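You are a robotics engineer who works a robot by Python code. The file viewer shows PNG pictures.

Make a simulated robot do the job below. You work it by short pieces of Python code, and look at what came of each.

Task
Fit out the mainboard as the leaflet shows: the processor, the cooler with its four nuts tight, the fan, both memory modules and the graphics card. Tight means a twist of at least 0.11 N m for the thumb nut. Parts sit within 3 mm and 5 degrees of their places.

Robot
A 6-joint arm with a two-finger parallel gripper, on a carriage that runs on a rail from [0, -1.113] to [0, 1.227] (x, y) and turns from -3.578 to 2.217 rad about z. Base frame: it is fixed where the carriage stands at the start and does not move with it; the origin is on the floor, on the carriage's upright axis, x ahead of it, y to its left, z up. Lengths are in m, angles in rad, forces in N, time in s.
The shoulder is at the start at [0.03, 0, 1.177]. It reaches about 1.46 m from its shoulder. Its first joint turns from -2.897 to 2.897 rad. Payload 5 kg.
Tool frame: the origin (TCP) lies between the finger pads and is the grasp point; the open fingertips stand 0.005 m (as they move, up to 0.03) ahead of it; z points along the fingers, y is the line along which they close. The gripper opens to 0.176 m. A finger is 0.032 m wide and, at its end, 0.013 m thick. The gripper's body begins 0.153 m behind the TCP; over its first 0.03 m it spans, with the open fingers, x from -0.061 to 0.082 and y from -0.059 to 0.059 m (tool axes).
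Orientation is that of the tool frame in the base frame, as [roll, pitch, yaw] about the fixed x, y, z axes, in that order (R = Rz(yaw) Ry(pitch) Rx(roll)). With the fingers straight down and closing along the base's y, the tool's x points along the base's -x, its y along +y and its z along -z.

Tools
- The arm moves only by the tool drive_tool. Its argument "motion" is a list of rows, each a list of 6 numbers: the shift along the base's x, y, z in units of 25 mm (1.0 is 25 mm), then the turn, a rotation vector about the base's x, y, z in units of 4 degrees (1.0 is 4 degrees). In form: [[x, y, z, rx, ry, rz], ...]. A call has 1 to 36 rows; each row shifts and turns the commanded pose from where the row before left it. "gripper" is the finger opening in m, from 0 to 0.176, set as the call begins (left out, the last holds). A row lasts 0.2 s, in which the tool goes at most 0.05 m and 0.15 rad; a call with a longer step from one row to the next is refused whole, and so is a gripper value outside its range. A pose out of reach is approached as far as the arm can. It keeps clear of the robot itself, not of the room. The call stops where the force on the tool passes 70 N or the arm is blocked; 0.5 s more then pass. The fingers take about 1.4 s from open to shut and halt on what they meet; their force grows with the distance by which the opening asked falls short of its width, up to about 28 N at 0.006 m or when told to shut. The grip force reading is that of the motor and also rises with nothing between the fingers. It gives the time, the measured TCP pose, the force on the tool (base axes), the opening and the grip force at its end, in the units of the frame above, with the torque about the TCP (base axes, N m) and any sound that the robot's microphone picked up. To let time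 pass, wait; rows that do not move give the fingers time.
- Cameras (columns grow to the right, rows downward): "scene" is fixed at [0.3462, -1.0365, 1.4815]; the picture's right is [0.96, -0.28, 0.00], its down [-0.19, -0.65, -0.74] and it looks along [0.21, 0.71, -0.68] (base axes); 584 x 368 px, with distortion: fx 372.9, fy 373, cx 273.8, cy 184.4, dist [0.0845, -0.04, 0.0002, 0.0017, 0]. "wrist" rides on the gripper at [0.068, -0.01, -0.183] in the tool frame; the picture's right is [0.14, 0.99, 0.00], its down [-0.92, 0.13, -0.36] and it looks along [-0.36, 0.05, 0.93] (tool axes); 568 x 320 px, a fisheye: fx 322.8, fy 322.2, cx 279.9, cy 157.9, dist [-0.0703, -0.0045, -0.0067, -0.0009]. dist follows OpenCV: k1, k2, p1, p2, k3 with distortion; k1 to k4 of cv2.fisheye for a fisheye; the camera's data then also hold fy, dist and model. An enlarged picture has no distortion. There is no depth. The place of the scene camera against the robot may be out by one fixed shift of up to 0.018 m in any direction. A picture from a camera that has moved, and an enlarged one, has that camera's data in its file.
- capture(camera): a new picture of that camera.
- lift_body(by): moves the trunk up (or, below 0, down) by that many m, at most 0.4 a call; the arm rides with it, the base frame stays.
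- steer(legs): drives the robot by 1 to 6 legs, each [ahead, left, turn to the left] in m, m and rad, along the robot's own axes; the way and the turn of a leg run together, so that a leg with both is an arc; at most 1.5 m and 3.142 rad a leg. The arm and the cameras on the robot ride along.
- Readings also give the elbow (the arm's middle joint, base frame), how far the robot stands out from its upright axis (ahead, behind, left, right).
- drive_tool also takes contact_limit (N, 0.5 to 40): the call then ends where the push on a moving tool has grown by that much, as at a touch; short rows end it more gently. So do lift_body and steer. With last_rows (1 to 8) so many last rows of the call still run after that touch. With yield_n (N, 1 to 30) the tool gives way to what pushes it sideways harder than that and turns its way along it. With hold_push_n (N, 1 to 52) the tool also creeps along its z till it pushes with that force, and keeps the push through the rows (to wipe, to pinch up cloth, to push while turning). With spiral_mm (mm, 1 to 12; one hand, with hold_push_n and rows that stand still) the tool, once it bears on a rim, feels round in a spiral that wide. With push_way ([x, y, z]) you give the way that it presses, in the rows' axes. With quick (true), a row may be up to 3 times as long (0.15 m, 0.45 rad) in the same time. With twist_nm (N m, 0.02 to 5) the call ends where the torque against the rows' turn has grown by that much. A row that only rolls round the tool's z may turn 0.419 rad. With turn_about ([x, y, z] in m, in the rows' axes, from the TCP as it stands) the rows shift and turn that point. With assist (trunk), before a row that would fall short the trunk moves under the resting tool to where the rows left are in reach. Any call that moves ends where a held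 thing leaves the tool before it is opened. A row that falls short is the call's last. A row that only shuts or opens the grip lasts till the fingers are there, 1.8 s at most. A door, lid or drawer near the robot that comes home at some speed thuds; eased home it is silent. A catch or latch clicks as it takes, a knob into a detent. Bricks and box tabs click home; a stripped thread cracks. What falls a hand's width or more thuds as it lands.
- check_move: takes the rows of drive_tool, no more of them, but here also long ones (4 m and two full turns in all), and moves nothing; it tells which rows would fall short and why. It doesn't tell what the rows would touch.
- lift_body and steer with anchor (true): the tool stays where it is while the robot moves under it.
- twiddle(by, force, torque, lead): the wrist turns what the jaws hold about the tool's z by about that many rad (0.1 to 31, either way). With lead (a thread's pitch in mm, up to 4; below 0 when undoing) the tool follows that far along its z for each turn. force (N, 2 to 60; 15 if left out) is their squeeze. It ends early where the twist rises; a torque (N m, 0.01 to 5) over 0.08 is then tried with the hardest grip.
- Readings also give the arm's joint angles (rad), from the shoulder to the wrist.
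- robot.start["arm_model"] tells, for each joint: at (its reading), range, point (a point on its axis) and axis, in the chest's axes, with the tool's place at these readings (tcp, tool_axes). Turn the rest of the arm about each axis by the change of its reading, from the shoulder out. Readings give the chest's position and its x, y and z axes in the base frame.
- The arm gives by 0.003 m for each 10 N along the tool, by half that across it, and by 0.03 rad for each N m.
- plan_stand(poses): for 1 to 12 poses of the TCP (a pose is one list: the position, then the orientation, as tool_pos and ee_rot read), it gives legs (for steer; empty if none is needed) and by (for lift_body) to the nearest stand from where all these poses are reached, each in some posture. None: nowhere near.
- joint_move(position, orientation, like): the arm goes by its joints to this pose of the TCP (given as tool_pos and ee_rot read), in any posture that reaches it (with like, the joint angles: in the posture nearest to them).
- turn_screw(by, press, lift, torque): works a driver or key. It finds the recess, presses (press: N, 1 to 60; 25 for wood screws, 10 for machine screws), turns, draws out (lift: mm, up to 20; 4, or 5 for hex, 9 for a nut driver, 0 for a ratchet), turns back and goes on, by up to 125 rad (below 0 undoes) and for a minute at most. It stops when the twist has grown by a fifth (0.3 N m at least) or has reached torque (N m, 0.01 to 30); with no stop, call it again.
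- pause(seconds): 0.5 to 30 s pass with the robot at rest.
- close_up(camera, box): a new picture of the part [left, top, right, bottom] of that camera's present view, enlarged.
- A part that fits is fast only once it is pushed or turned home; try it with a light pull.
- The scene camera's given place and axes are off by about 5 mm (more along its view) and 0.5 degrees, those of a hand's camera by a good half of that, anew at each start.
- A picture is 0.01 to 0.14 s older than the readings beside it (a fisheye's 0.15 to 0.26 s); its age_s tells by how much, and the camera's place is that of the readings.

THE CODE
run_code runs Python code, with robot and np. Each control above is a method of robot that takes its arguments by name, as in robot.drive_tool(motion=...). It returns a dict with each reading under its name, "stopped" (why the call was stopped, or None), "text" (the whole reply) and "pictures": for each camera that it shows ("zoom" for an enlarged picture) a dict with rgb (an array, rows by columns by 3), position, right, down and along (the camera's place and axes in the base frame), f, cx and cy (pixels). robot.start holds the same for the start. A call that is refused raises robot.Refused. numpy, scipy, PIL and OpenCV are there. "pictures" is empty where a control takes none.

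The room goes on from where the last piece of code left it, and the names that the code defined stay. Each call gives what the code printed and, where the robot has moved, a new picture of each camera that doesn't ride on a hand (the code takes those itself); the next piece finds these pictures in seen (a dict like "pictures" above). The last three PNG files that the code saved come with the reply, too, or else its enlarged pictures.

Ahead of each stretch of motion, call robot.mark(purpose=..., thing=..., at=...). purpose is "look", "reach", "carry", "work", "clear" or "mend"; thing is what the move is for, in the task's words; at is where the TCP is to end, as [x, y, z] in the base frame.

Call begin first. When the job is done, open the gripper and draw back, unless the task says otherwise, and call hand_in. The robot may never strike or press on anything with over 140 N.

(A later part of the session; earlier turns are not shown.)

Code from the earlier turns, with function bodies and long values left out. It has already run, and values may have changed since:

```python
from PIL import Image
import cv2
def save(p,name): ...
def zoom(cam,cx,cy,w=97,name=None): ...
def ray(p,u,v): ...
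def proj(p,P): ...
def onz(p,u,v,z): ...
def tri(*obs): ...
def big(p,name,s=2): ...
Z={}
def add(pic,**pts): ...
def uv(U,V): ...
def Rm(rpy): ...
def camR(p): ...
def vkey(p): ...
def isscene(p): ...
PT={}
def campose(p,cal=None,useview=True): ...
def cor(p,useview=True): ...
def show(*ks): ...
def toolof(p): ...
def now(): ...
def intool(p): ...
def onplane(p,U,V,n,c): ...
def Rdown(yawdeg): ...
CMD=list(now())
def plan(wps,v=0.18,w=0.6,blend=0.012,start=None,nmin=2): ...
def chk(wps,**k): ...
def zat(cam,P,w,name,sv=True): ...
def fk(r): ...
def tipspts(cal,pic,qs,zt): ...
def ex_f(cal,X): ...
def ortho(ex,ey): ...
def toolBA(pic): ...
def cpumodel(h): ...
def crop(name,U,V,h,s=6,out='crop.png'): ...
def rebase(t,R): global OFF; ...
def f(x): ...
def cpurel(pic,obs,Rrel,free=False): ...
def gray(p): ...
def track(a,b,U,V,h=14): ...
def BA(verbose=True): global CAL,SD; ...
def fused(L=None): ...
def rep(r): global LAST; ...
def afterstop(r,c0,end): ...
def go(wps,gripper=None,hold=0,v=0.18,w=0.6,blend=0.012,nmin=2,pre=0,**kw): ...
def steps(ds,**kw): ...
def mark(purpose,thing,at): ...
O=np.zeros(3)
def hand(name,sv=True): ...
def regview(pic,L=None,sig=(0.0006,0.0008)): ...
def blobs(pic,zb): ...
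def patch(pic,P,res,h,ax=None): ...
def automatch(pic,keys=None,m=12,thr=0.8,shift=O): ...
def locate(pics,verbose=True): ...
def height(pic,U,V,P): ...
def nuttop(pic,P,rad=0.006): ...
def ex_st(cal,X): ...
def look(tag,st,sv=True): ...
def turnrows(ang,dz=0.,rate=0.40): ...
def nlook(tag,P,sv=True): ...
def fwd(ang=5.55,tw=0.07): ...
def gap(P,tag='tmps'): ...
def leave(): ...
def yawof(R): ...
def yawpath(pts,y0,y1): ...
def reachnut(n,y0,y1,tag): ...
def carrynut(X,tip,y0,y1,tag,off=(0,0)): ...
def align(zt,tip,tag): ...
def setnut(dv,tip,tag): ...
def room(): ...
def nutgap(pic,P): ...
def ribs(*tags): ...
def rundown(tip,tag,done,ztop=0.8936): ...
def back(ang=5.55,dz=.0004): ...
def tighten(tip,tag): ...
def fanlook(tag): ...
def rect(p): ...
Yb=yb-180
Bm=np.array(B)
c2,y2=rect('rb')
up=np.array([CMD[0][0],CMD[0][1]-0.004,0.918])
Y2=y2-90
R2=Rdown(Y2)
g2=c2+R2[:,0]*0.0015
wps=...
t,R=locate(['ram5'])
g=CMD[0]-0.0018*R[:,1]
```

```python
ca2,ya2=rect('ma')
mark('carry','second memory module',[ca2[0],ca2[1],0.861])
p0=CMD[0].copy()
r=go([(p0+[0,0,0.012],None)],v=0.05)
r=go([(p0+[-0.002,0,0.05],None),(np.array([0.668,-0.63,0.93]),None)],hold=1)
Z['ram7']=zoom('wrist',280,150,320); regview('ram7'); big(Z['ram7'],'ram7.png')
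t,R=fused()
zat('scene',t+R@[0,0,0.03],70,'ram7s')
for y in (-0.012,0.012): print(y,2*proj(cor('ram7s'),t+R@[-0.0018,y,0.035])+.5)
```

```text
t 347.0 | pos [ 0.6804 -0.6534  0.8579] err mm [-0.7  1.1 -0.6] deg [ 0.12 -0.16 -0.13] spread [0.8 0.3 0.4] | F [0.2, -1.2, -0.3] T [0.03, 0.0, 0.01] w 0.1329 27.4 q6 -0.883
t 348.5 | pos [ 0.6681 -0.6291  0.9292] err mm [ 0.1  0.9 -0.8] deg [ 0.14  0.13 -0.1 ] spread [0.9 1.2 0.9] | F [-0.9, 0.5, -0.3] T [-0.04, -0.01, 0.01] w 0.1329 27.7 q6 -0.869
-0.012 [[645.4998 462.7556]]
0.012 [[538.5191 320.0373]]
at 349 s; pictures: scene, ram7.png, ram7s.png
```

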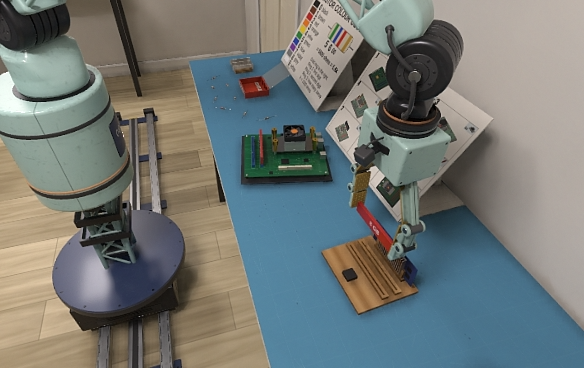

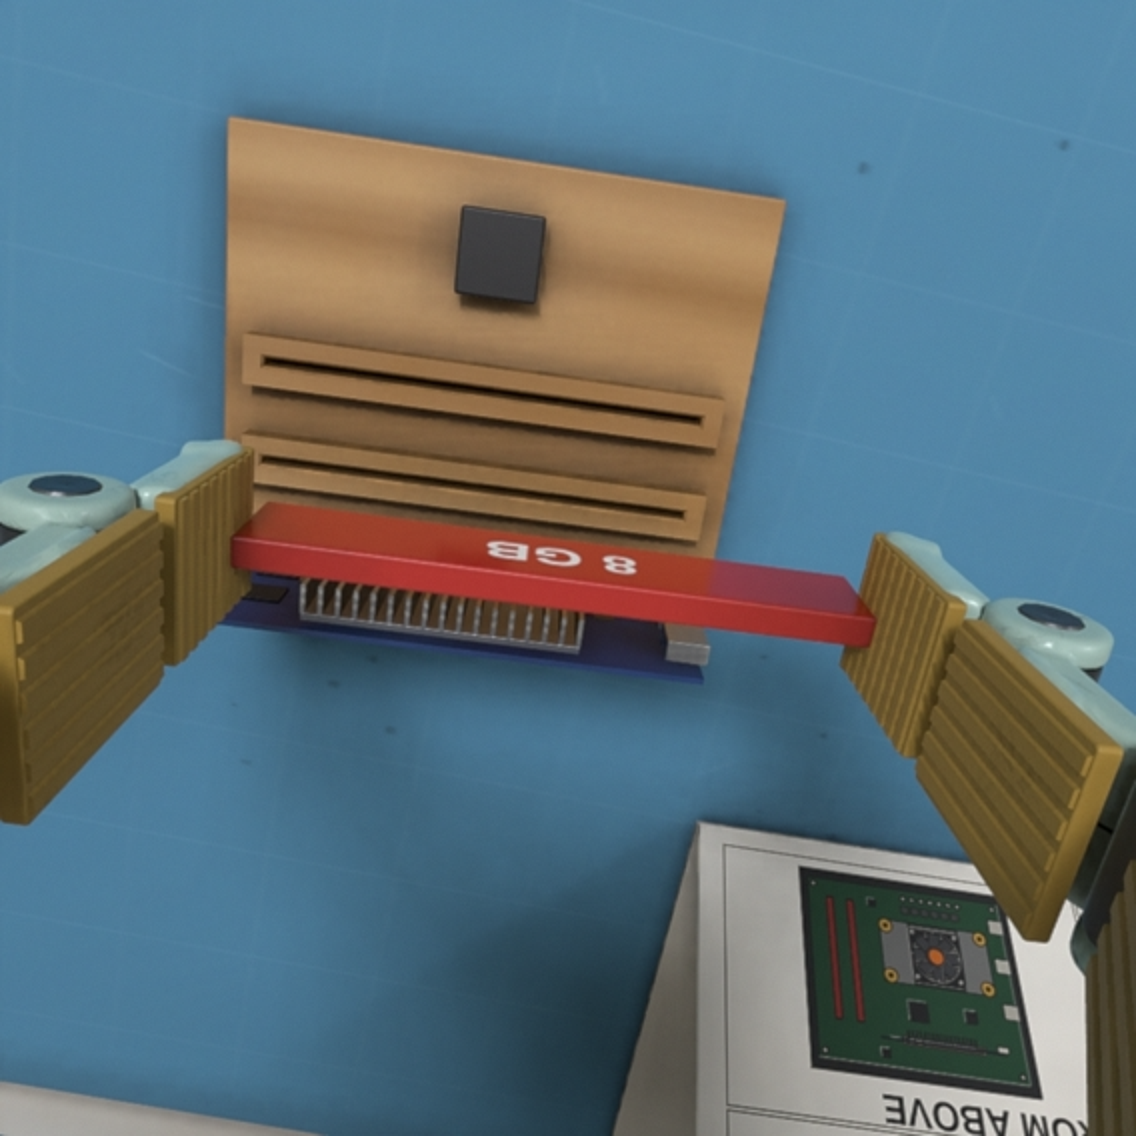

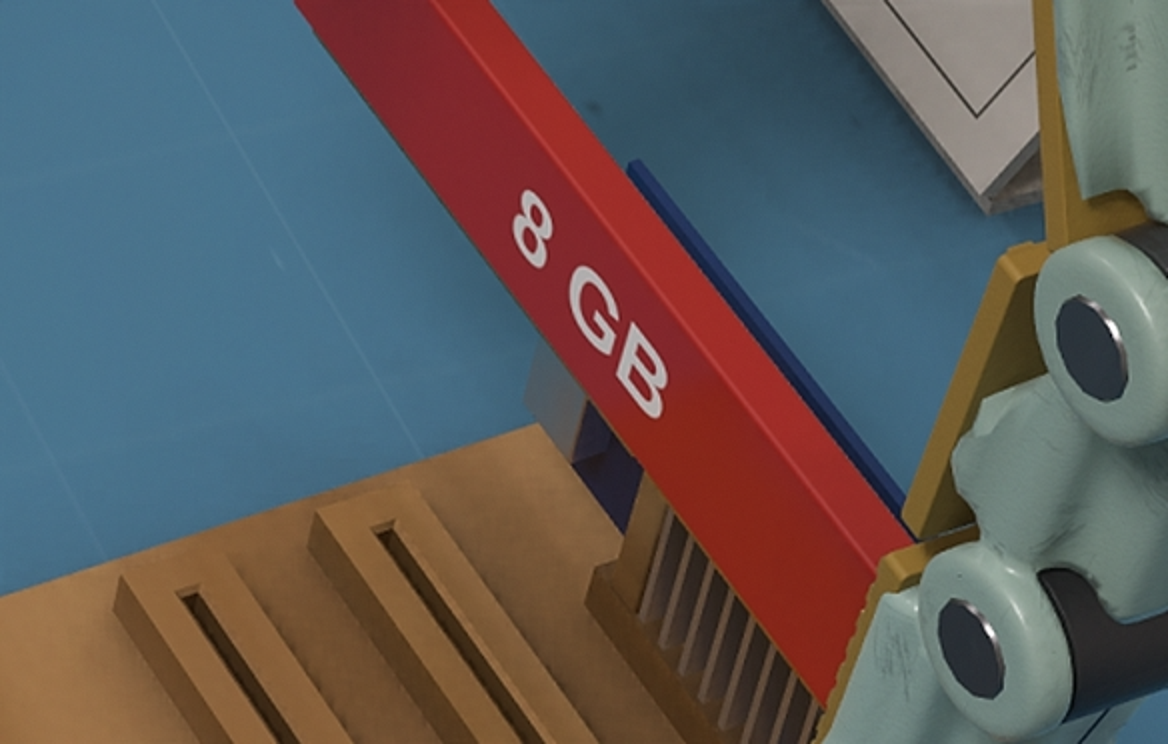

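```python
ims=[]
for i in range(6):
    p=zat('scene',t+R@[0,0,0.03],70,'ram7t',sv=False); ims.append(np.asarray(p['rgb']).astype(np.float32))
im=np.mean(ims,0); q=cor('ram7t')
ys=np.linspace(0.03,-0.03,1200); zs=np.linspace(0.028,0.042,560)
G=np.array([[t+R@[-0.001,y,z] for y in ys[[0,-1]]] for z in zs])
pts=(G[:,0,None]+(G[:,1]-G[:,0])[:,None]*np.linspace(0,1,1200)[None,:,None]).reshape(-1,3)
m=proj(q,pts).reshape(560,1200,2).astype(np.float32)
out=cv2.remap(im,m[...,0],m[...,1],cv2.INTER_CUBIC); out=cv2.blur(out,(15,1))
out=np.clip(out*1.5,0,255).astype(np.uint8)
for y in (0.012,-0.012): cv2.line(out,(int((0.03-y)/0.06*1200),0),(int((0.03-y)/0.06*1200),60),(255,255,255),2)
Image.fromarray(out).save('strip.png')
```

```text
at 349 s; pictures: strip.png
```

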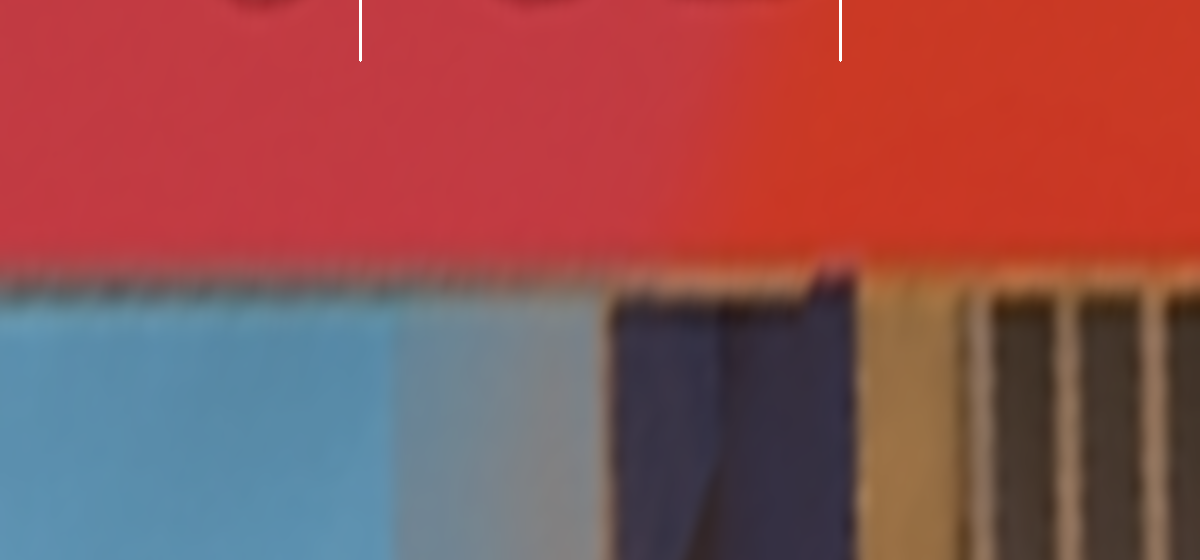

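```python
def rayof(q,U,V):
    u,v=uv(U,V); d=q['along']+q['right']*(u-q['cx'])/q['f']+q['down']*(v-q['cy'])/q.get('fy',q['f']); return np.array(q['position']),d
def hit(q,U,V,n,P0):
    o,d=rayof(q,U,V); n=np.array(n,float); return o+d*(n@(np.array(P0)-o))/(n@d)
q=intool('ram7')
for nm,(U,V,s) in dict(tfl=(232,539,-1),tbl=(232,568,-1),bfl=(268,502,-1),tfr=(874,617,1),tbr=(868,645,1),bfr=(843,576,1)).items():
    print(nm,np.round(1e3*hit(q,U,V,[0,1,0],[0,s*0.0665,0]),2),np.round(1e3*hit(q,U,V,[0,0,1],[0,0,0.0046 if nm[0]=='t' else 0.0296]),2))
Ya=ya2-90; Ra_=Rdown(Ya)
h=ca2+Ra_[:,0]*0.0018-np.array([0.0003,0.0008,0])
wps=yawpath([[0.53,-0.27,0.93],[h[0],h[1]-0.006,0.912]],Y2,Ya)+[(np.array([h[0],h[1],0.895]),None),(np.array([h[0],h[1],0.871]),None)]
r=go(wps,hold=3)
Z['ram8']=zoom('wrist',280,150,320); regview('ram8'); big(Z['ram8'],'ram8.png')
automatch('ram8')
zat('scene',ca2+[0,0,0.01],70,'ram8s')
```

```text
tfl [  0.29 -66.5    5.57] [  0.65 -66.2    4.6 ]
tbl [ -6.06 -66.5    5.87] [ -5.55 -66.11   4.6 ]
bfl [  0.84 -66.5   30.99] [  1.29 -66.12  29.6 ]
tfr [ 0.88 66.5   7.62] [ 1.97 65.32  4.6 ]
tbr [-5.21 66.5   6.73] [-4.37 65.66  4.6 ]
bfr [ 0.97 66.5  32.5 ] [ 1.9  65.49 29.6 ]
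t 352.6 | pos [ 0.5109 -0.2054  0.8711] err mm [-0.2  1.   0.1] deg [ 0.37  0.04 -0.16] spread [0.7 0.9 1.4] | F [0.4, 0.0, -0.5] T [-0.02, 0.0, 0.0] w 0.1329 28.0 q6 -0.218
    {'mean force': [-0.04, -0.06, -0.68]}
ram8 matched 16 of 16 median shift mm [-0.4279  0.068   0.    ]
at 353 s; pictures: scene, ram8.png, ram8s.png
```

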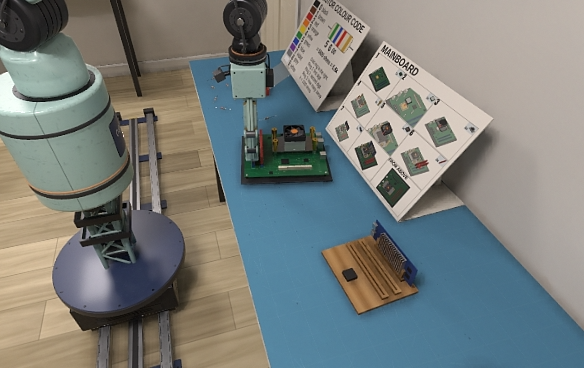

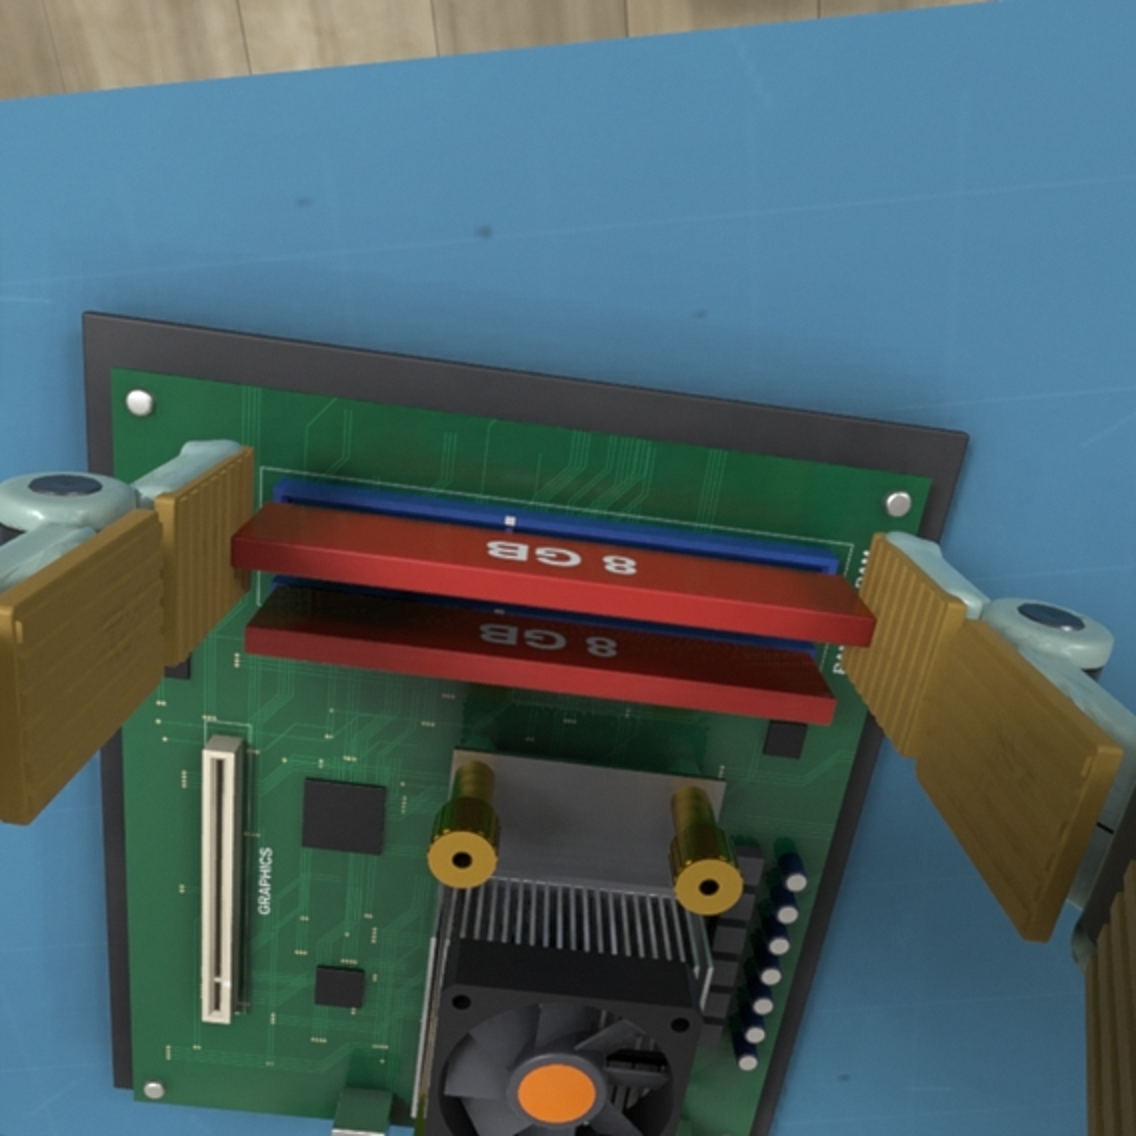

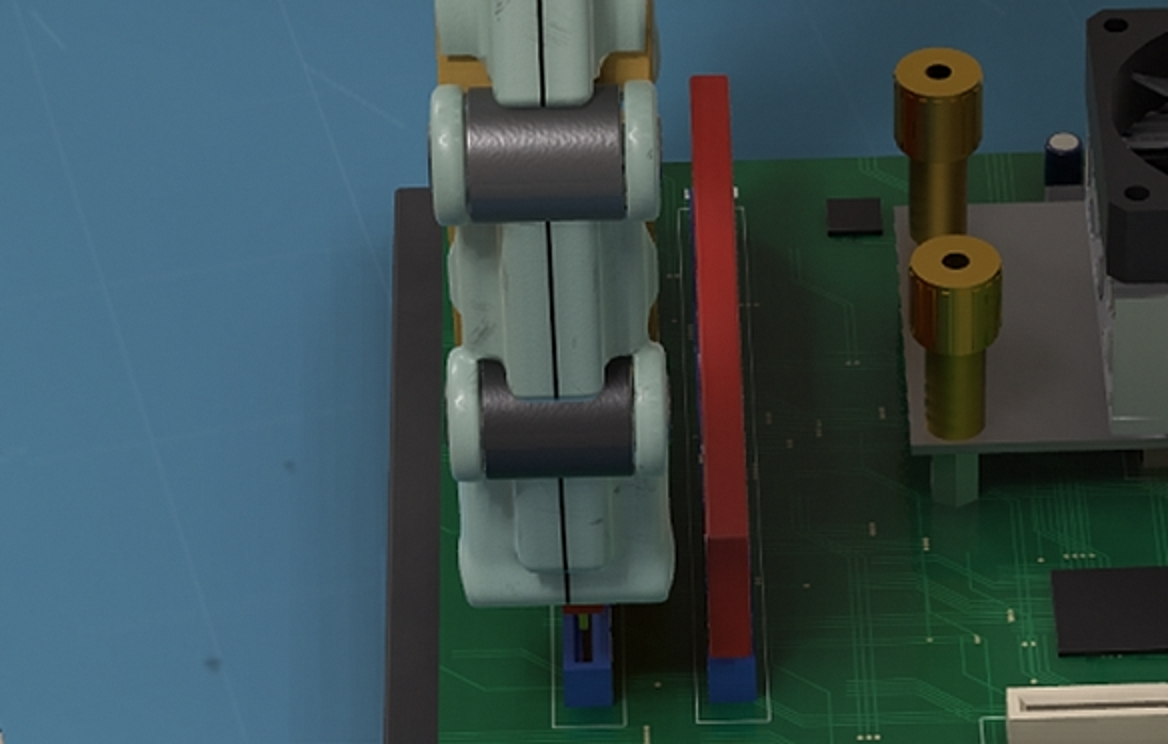

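```python
t,R=locate(['ram8'])
for n in ['ma1','ma4','wa']: print(n,np.round(2*proj(cor('ram8'),PT[n])[0]+.5,1))
for nm,P in dict(bfl=[1.0,-66.4,30.5],bfr=[1.5,66.0,31]).items():
    print(nm,np.round(1e3*Bm@(t+R@(np.array(P)/1e3)-ca2),2))
zat('scene',PT['ma1']+[0.004,0,0.006],30,'ram8z')
u,v=proj(cor(robot.capture(camera='wrist')['pictures']['wrist']),PT['ma1'])[0]; Z['ram8l']=zoom('wrist',u,v,60); big(Z['ram8l'],'ram8l.png',1)
u,v=proj(cor(robot.capture(camera='wrist')['pictures']['wrist']),PT['ma4'])[0]; Z['ram8r']=zoom('wrist',u,v,60); big(Z['ram8r'],'ram8r.png',1)
```

```text
located [ 0.5112 -0.2054  0.8712] vs cmd mm [0.11 0.9  0.23] deg [ 0.37  0.04 -0.14] rms px 0.06 16
ma1 [273.6 485.5]
ma4 [837.  559.3]
wa [509.4 520.4]
bfl [ -3.33 -66.15  10.53]
bfr [-3.32 66.26 10.84]
at 353 s; pictures: ram8z.png, ram8l.png, ram8r.png
```

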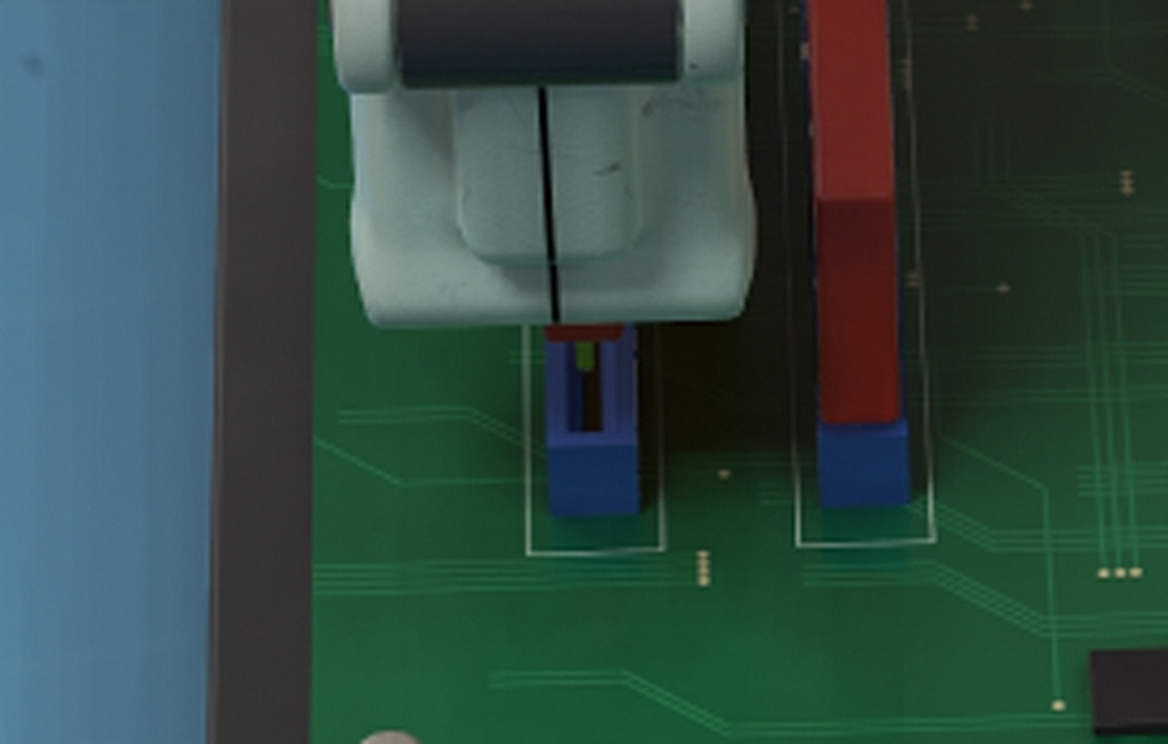

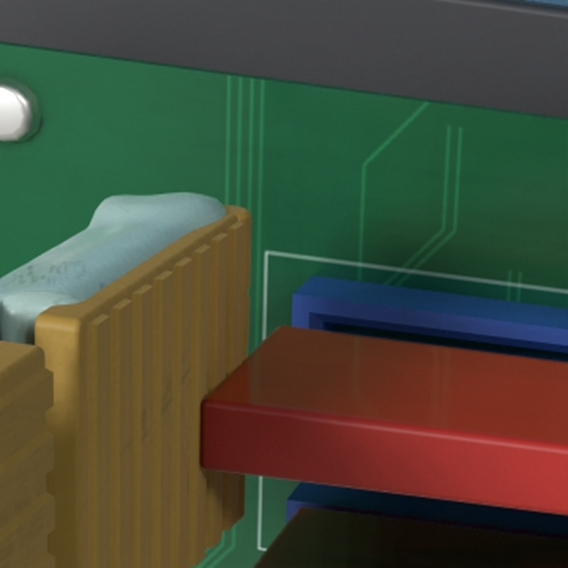

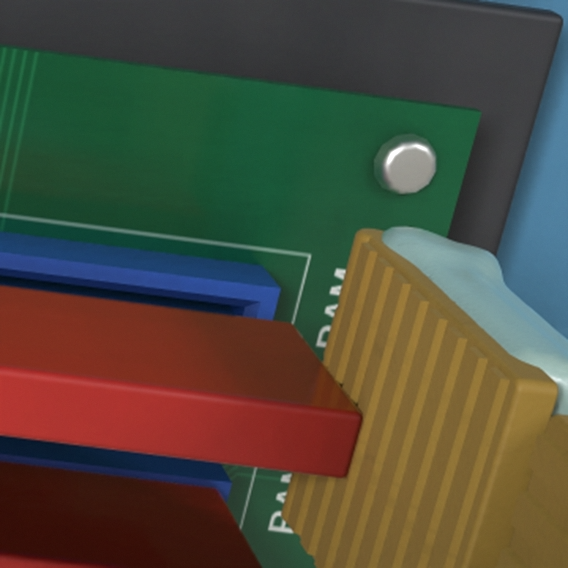

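```python
d=0.0004*Bm[0]+0.0001*Bm[1]
r=steps([np.r_[d+[0,0,-0.0025],np.radians([-0.2,0,0.05])],[0,0,-0.0015]]+[[0,0,-0.0008]]*12,contact_limit=6)
Z['ram9']=zoom('wrist',280,150,320); regview('ram9'); big(Z['ram9'],'ram9.png')
zat('scene',PT['ma1']+[0.004,0,0.006],30,'ram9z')
print(CMD[0])
```

```text
t 355.8 | pos [ 0.5105 -0.2048  0.861 ] err mm [-1.   1.6  3.6] deg [ 0.15  0.11 -0.14] spread [0.5 1.  1.5] | F [0.3, -0.8, -3.3] T [0.12, -0.05, 0.05] w 0.1329 27.9 q6 -0.155
    {'stopped': "stopped in row 14: the force on the tool changed by as much as was asked; the commanded pose now lies on the row's line, as far along as the tool got", 'heard': 'snap'}
[ 0.5116 -0.2063  0.861 ]
at 356 s; pictures: scene, ram9.png, ram9z.png
```

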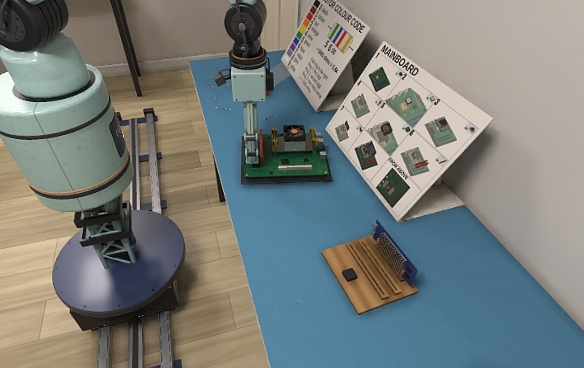

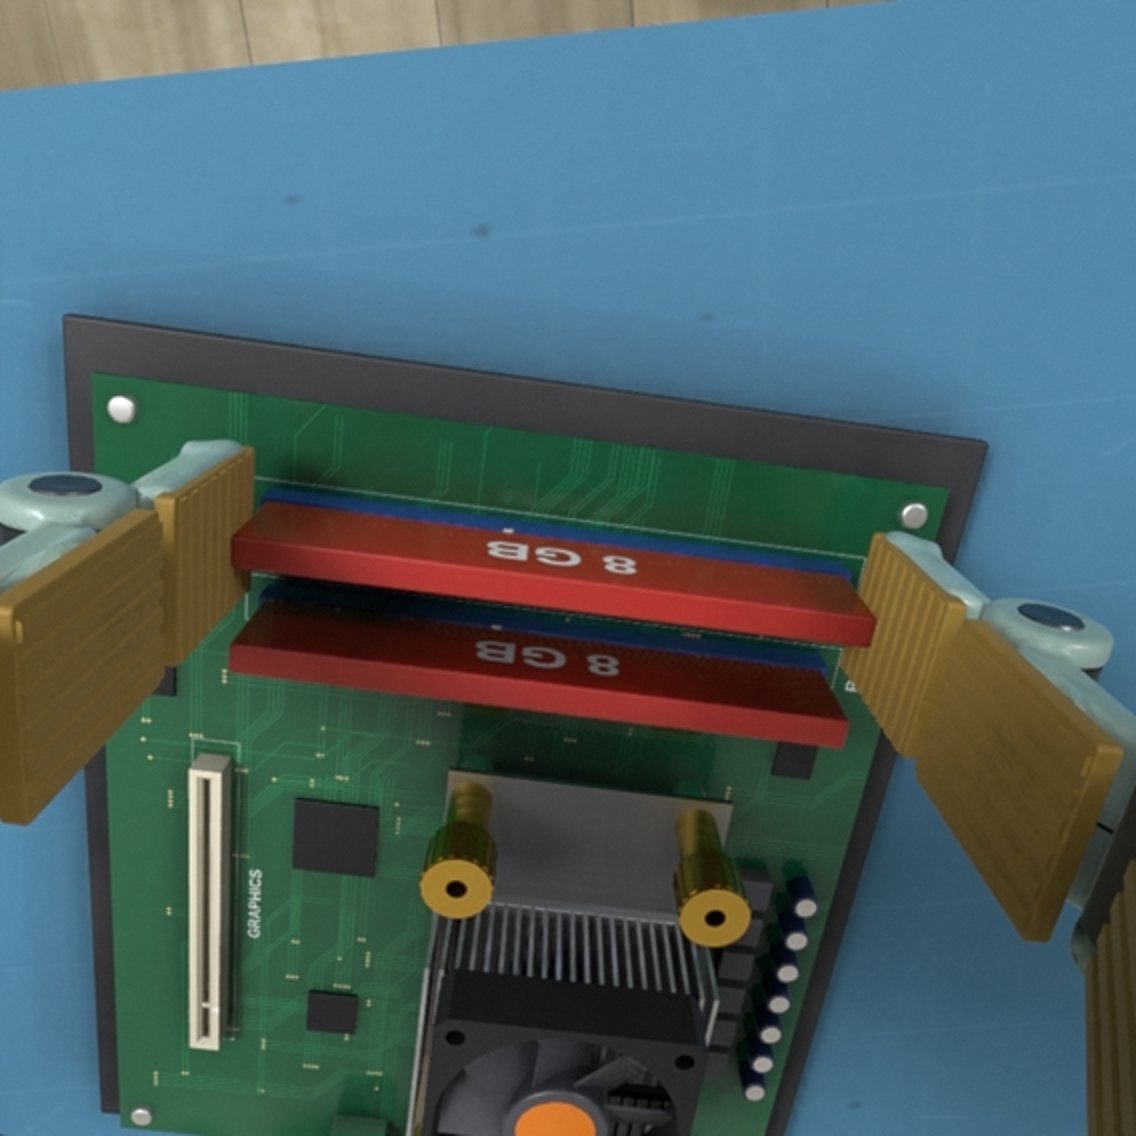

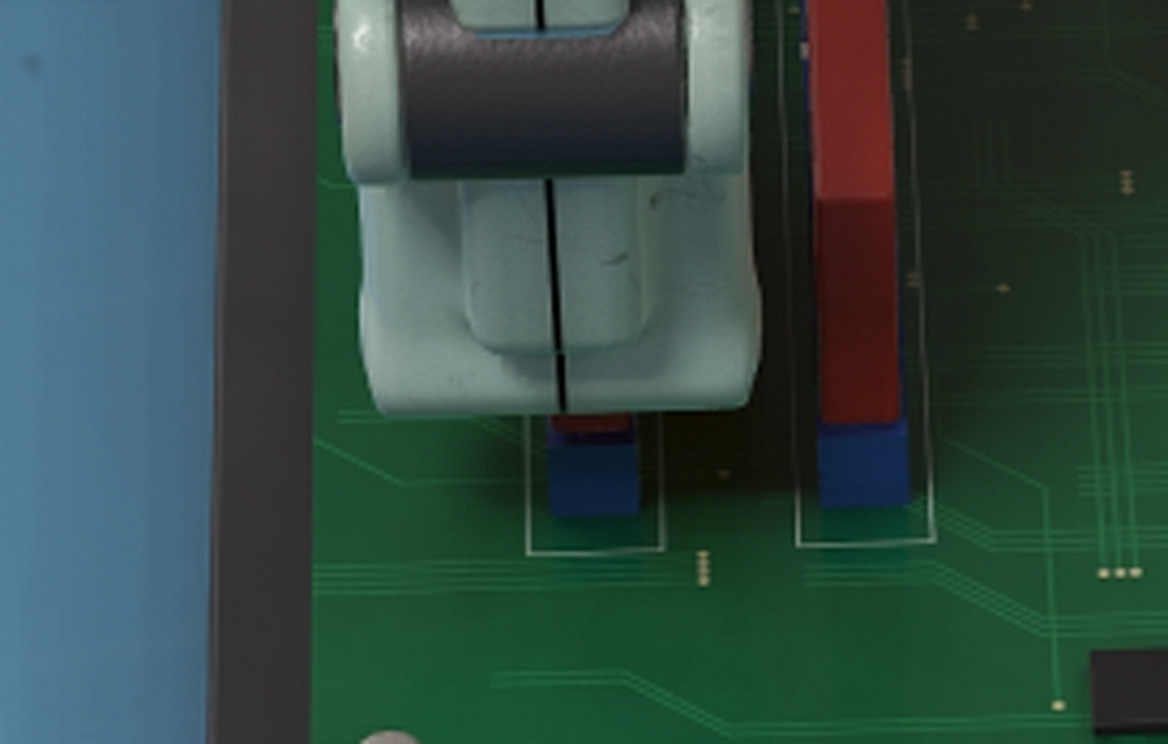

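```python
mark('work','second memory module',CMD[0])
r=steps([[0,0,-0.0016]]*2+[O]*3)
fz=r.get('mean_force',None)
r=steps([[0,0,0.002],[0,0,0.002]]+[O]*3)
print(CMD[0])
Z['lf7']=zoom('scene',358,147,70); big(Z['lf7'],'lf7.png')
Z['lf8']=zoom('scene',393,187,60); big(Z['lf8'],'lf8.png')
cg,yg=rect('gc'); ch,yh=rect('hs'); print(cg,yg,ch,yh)
zat('scene',cg-[0,0,0.03],130,'gpu0s')
```

```text
t 356.9 | pos [ 0.5116 -0.2053  0.861 ] err mm [0.  1.  3.3] deg [ 0.23  0.16 -0.19] spread [1.8 0.1 1. ] | F [-2.8, 0.4, 5.5] T [0.13, -0.01, -0.03] w 0.1329 28.1 q6 -0.15
    {'mean force': [-3.4, -0.22, 6.24]}
t 358.0 | pos [ 0.5113 -0.2052  0.861 ] err mm [-0.3  1.1 -0.8] deg [ 0.23  0.14 -0.19] spread [1.5 0.4 1.1] | F [1.1, -0.8, -2.6] T [0.14, 0.01, 0.0] w 0.1329 28.4 q6 -0.15
    {'mean force': [0.35, -0.94, -2.45]}
[ 0.5116 -0.2063  0.8618]
[ 0.7115 -0.6498  0.8732] 95.38195606679858 [ 0.7054 -0.6526  0.8674] 95.29019847616233
at 358 s; pictures: scene, lf7.png, lf8.png, gpu0s.png
```

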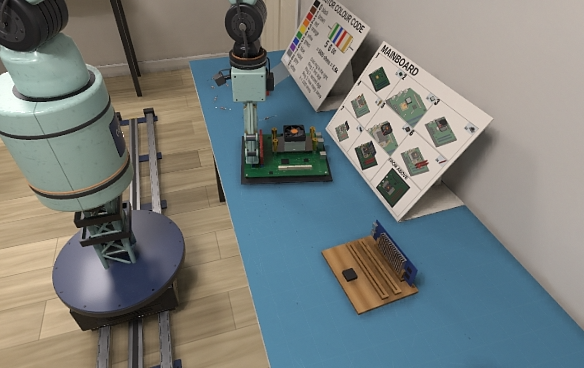

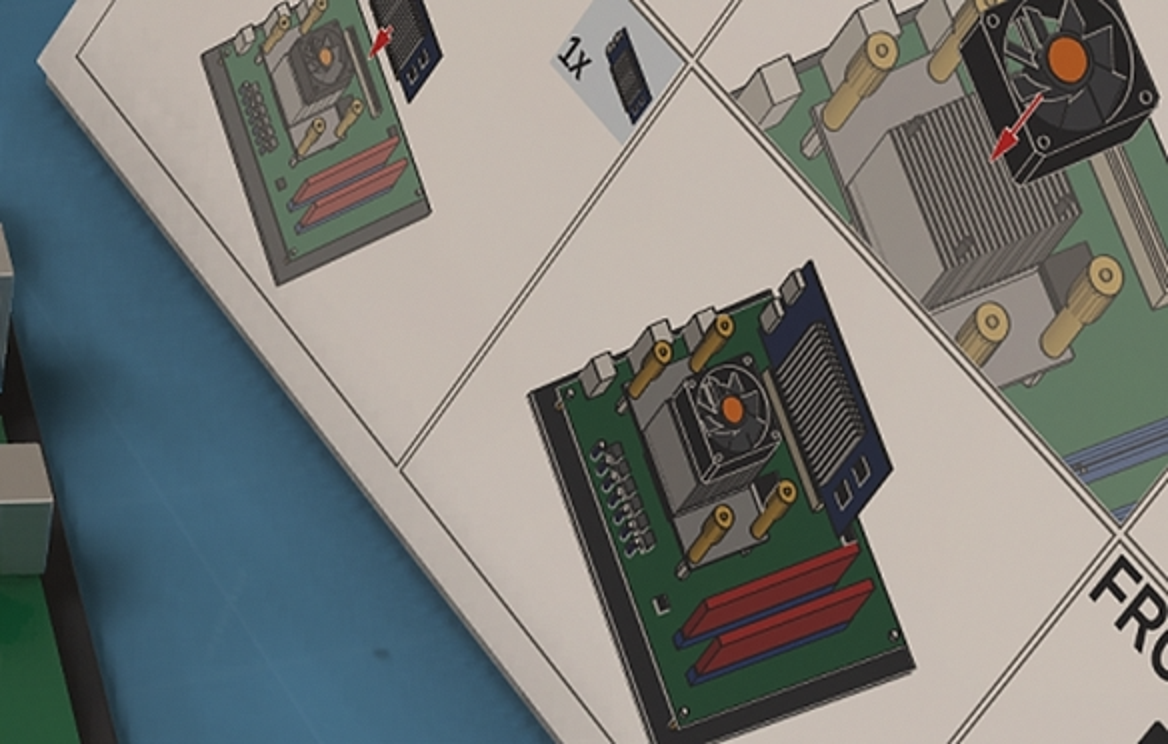

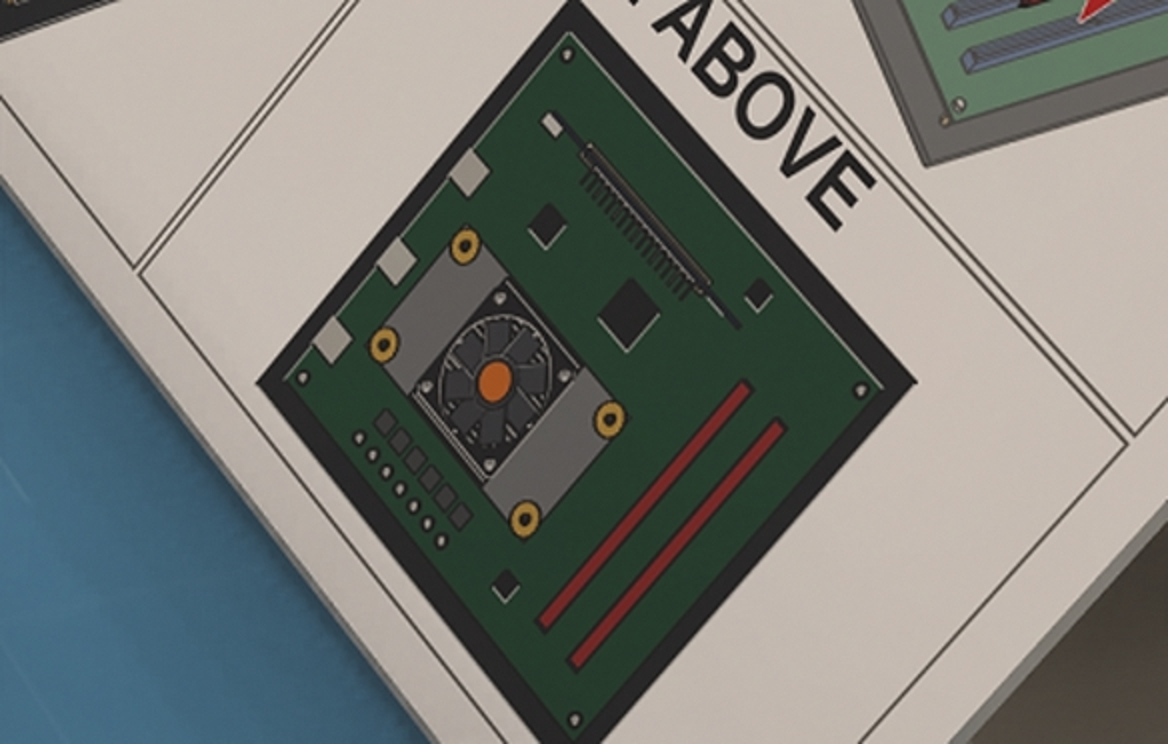

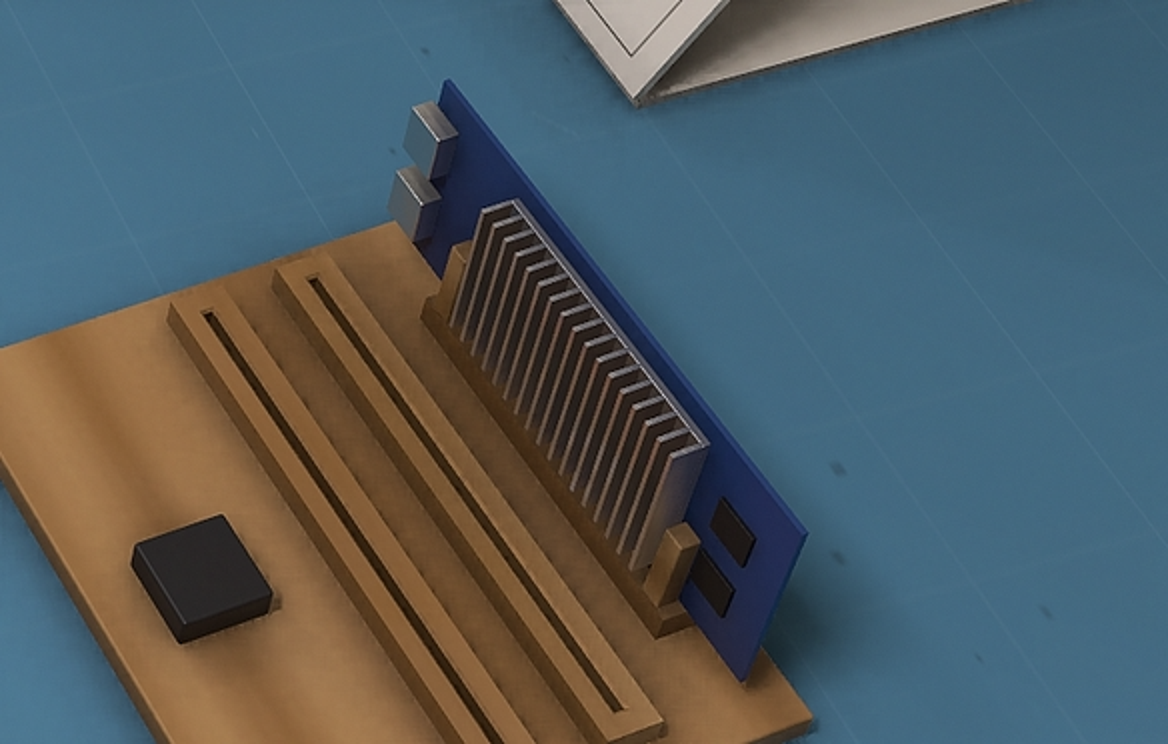

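```python
up=np.array([CMD[0][0],CMD[0][1]-0.003,0.912])
mark('clear','second memory module',up)
r=go([(CMD[0]+[0,0,0.025],None),(up,None)],gripper=0.147,pre=2)
Z['ram10']=zoom('wrist',280,150,320); regview('ram10'); big(Z['ram10'],'ram10.png')
Yg=95.35; Rg_=Rdown(Yg); gg=cg+Rg_[:,1]*0.0051-np.array([0,0.001,0])
mark('reach','graphics card',[gg[0],gg[1],0.870])
wps=yawpath([[0.535,-0.27,0.945],[gg[0]-0.006,gg[1]+0.012,0.945]],Ya,Yg)+[(np.array([gg[0],gg[1],0.925]),None),(np.array([gg[0],gg[1],0.902]),None)]
r=go(wps,gripper=0.028,hold=2,v=0.2,w=0.7)
Z['gpu1']=zoom('wrist',278,135,270); regview('gpu1'); big(Z['gpu1'],'gpu1.png')
zat('scene',cg-[0,0,0.01],150,'gpu1s')
for n in ['gc1','gc2','gc3','gc4','hs1','hs2','hs3','hs4','t1']: print(n,np.round(2*proj(cor('gpu1'),PT[n])[0]+.5,1))
```

```text
t 359.9 | pos [ 0.5108 -0.2081  0.9125] err mm [-0.7  1.2  0.5] deg [ 0.19  0.14 -0.19] spread [0.7 0.3 1.3] | F [-0.5, 0.1, -1.4] T [0.01, 0.02, 0.02] w 0.1468 0.0 q6 -0.169
t 364.2 | pos [ 0.7073 -0.6512  0.9018] err mm [ 0.9  0.1 -0.2] deg [ 0.14  0.05 -0.07] spread [1.  2.7 0.4] | F [0.1, 0.0, -0.5] T [-0.02, 0.0, 0.01] w 0.028 0.0 q6 -2.431
    {'mean force': [0.39, -0.11, -0.04]}
gc1 [603.3 205.9]
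gc2 [593.6 204.6]
gc3 [497.4 927.3]
gc4 [504.6 928.5]
hs1 [637.5 394.2]
hs2 [580.7 385.2]
hs3 [528.5 766.9]
hs4 [577.8 773. ]
t1 [973.1 870.3]
at 364 s; pictures: scene, ram10.png, gpu1.png, gpu1s.png
```

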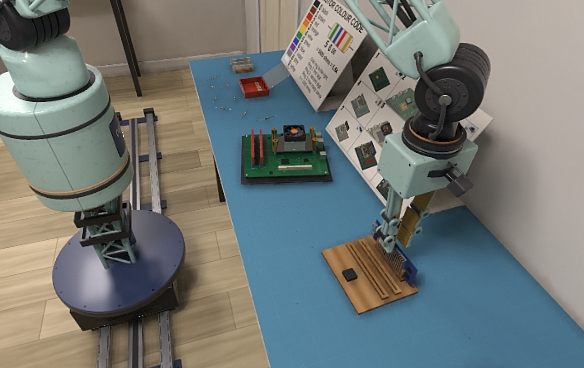

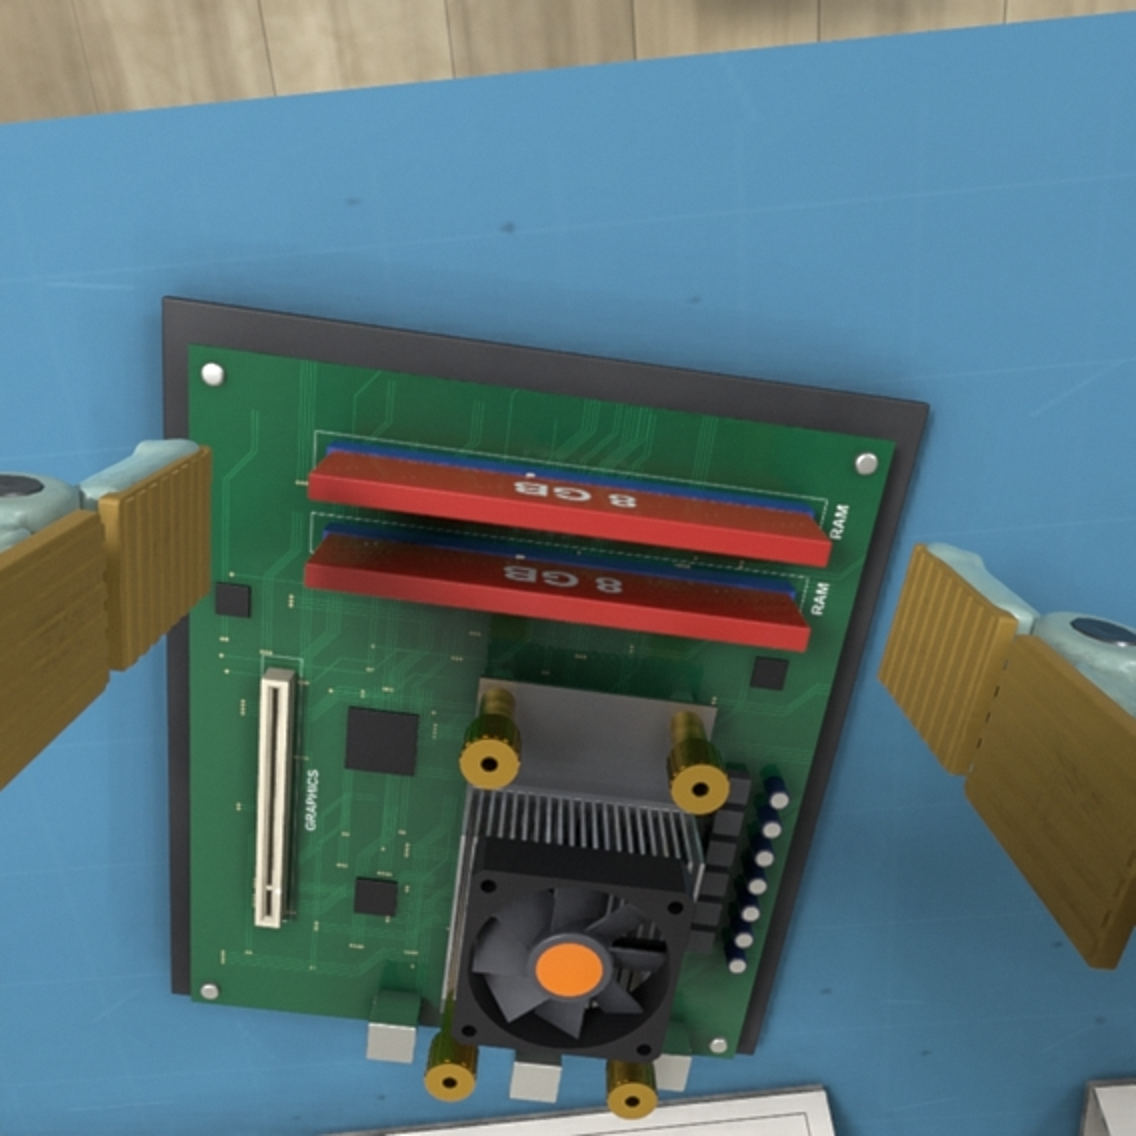

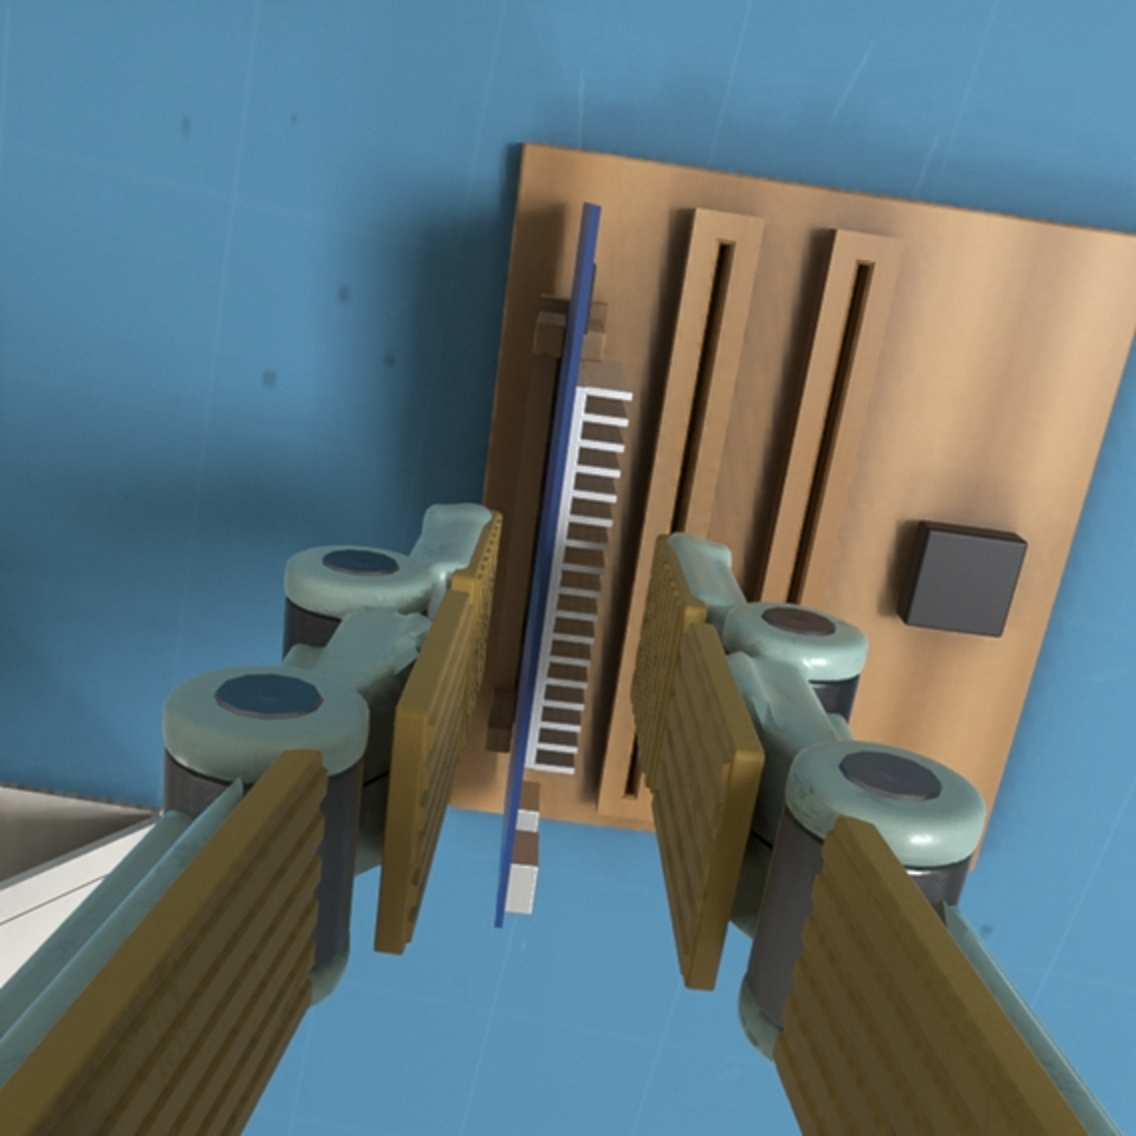

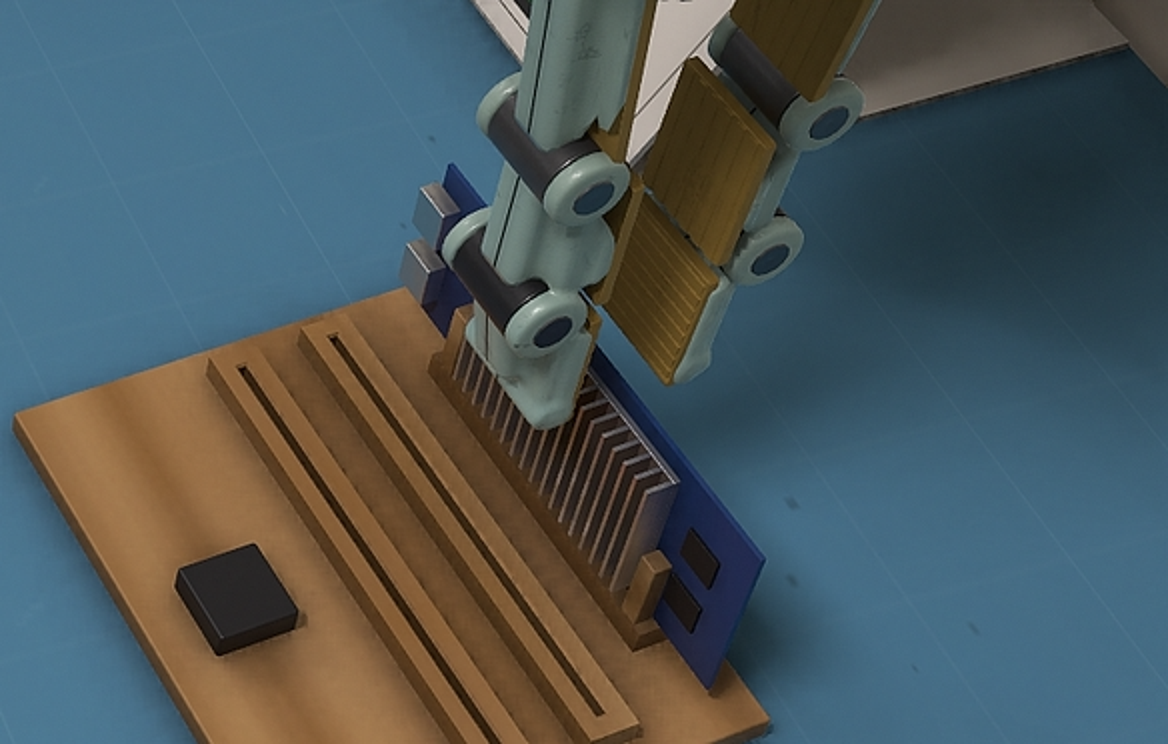

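```python
add('gpu1',gc1=(601,206),gc3=(495,927),gc4=(502,928),hs1=(633,393),hs4=(574,774))
t,R=locate(['gpu1'])
mid=R.T@(cg+Rg_[:,1]*0.0050-t); print('mid in tool',np.round(1e3*mid,2))
g=CMD[0]+R[:,1]*mid[1]; g[2]=0.870
r=go([(g,None)],v=0.1)
r=steps([O]*2,gripper=0.0)
Z['gpu2']=zoom('wrist',278,135,270); regview('gpu2'); big(Z['gpu2'],'gpu2.png')
zat('scene',cg-[0,0,0.01],150,'gpu2s')
```

```text
located [ 0.7067 -0.6513  0.9018] vs cmd mm [ 0.3   0.03 -0.16] deg [ 0.14  0.05 -0.06] rms px 0.41 5
mid in tool [-0.92  0.09 28.6 ]
t 365.4 | pos [ 0.7066 -0.6514  0.8696] err mm [ 0.3 -0.1 -0.4] deg [ 0.16  0.07 -0.03] spread [1.8 3.4 1.2] | F [0.3, -0.4, -0.1] T [0.03, -0.01, -0.01] w 0.028 0.0 q6 -2.431
t 366.4 | pos [ 0.7066 -0.6514  0.8694] err mm [ 0.3 -0.  -0.6] deg [ 0.17  0.07 -0.03] spread [1.8 3.3 1.1] | F [-0.6, 0.3, 0.1] T [0.01, 0.01, 0.0] w 0.0117 27.8 q6 -2.431
    {'mean force': [-0.05, -0.05, -0.03]}
at 366 s; pictures: scene, gpu2.png, gpu2s.png
```

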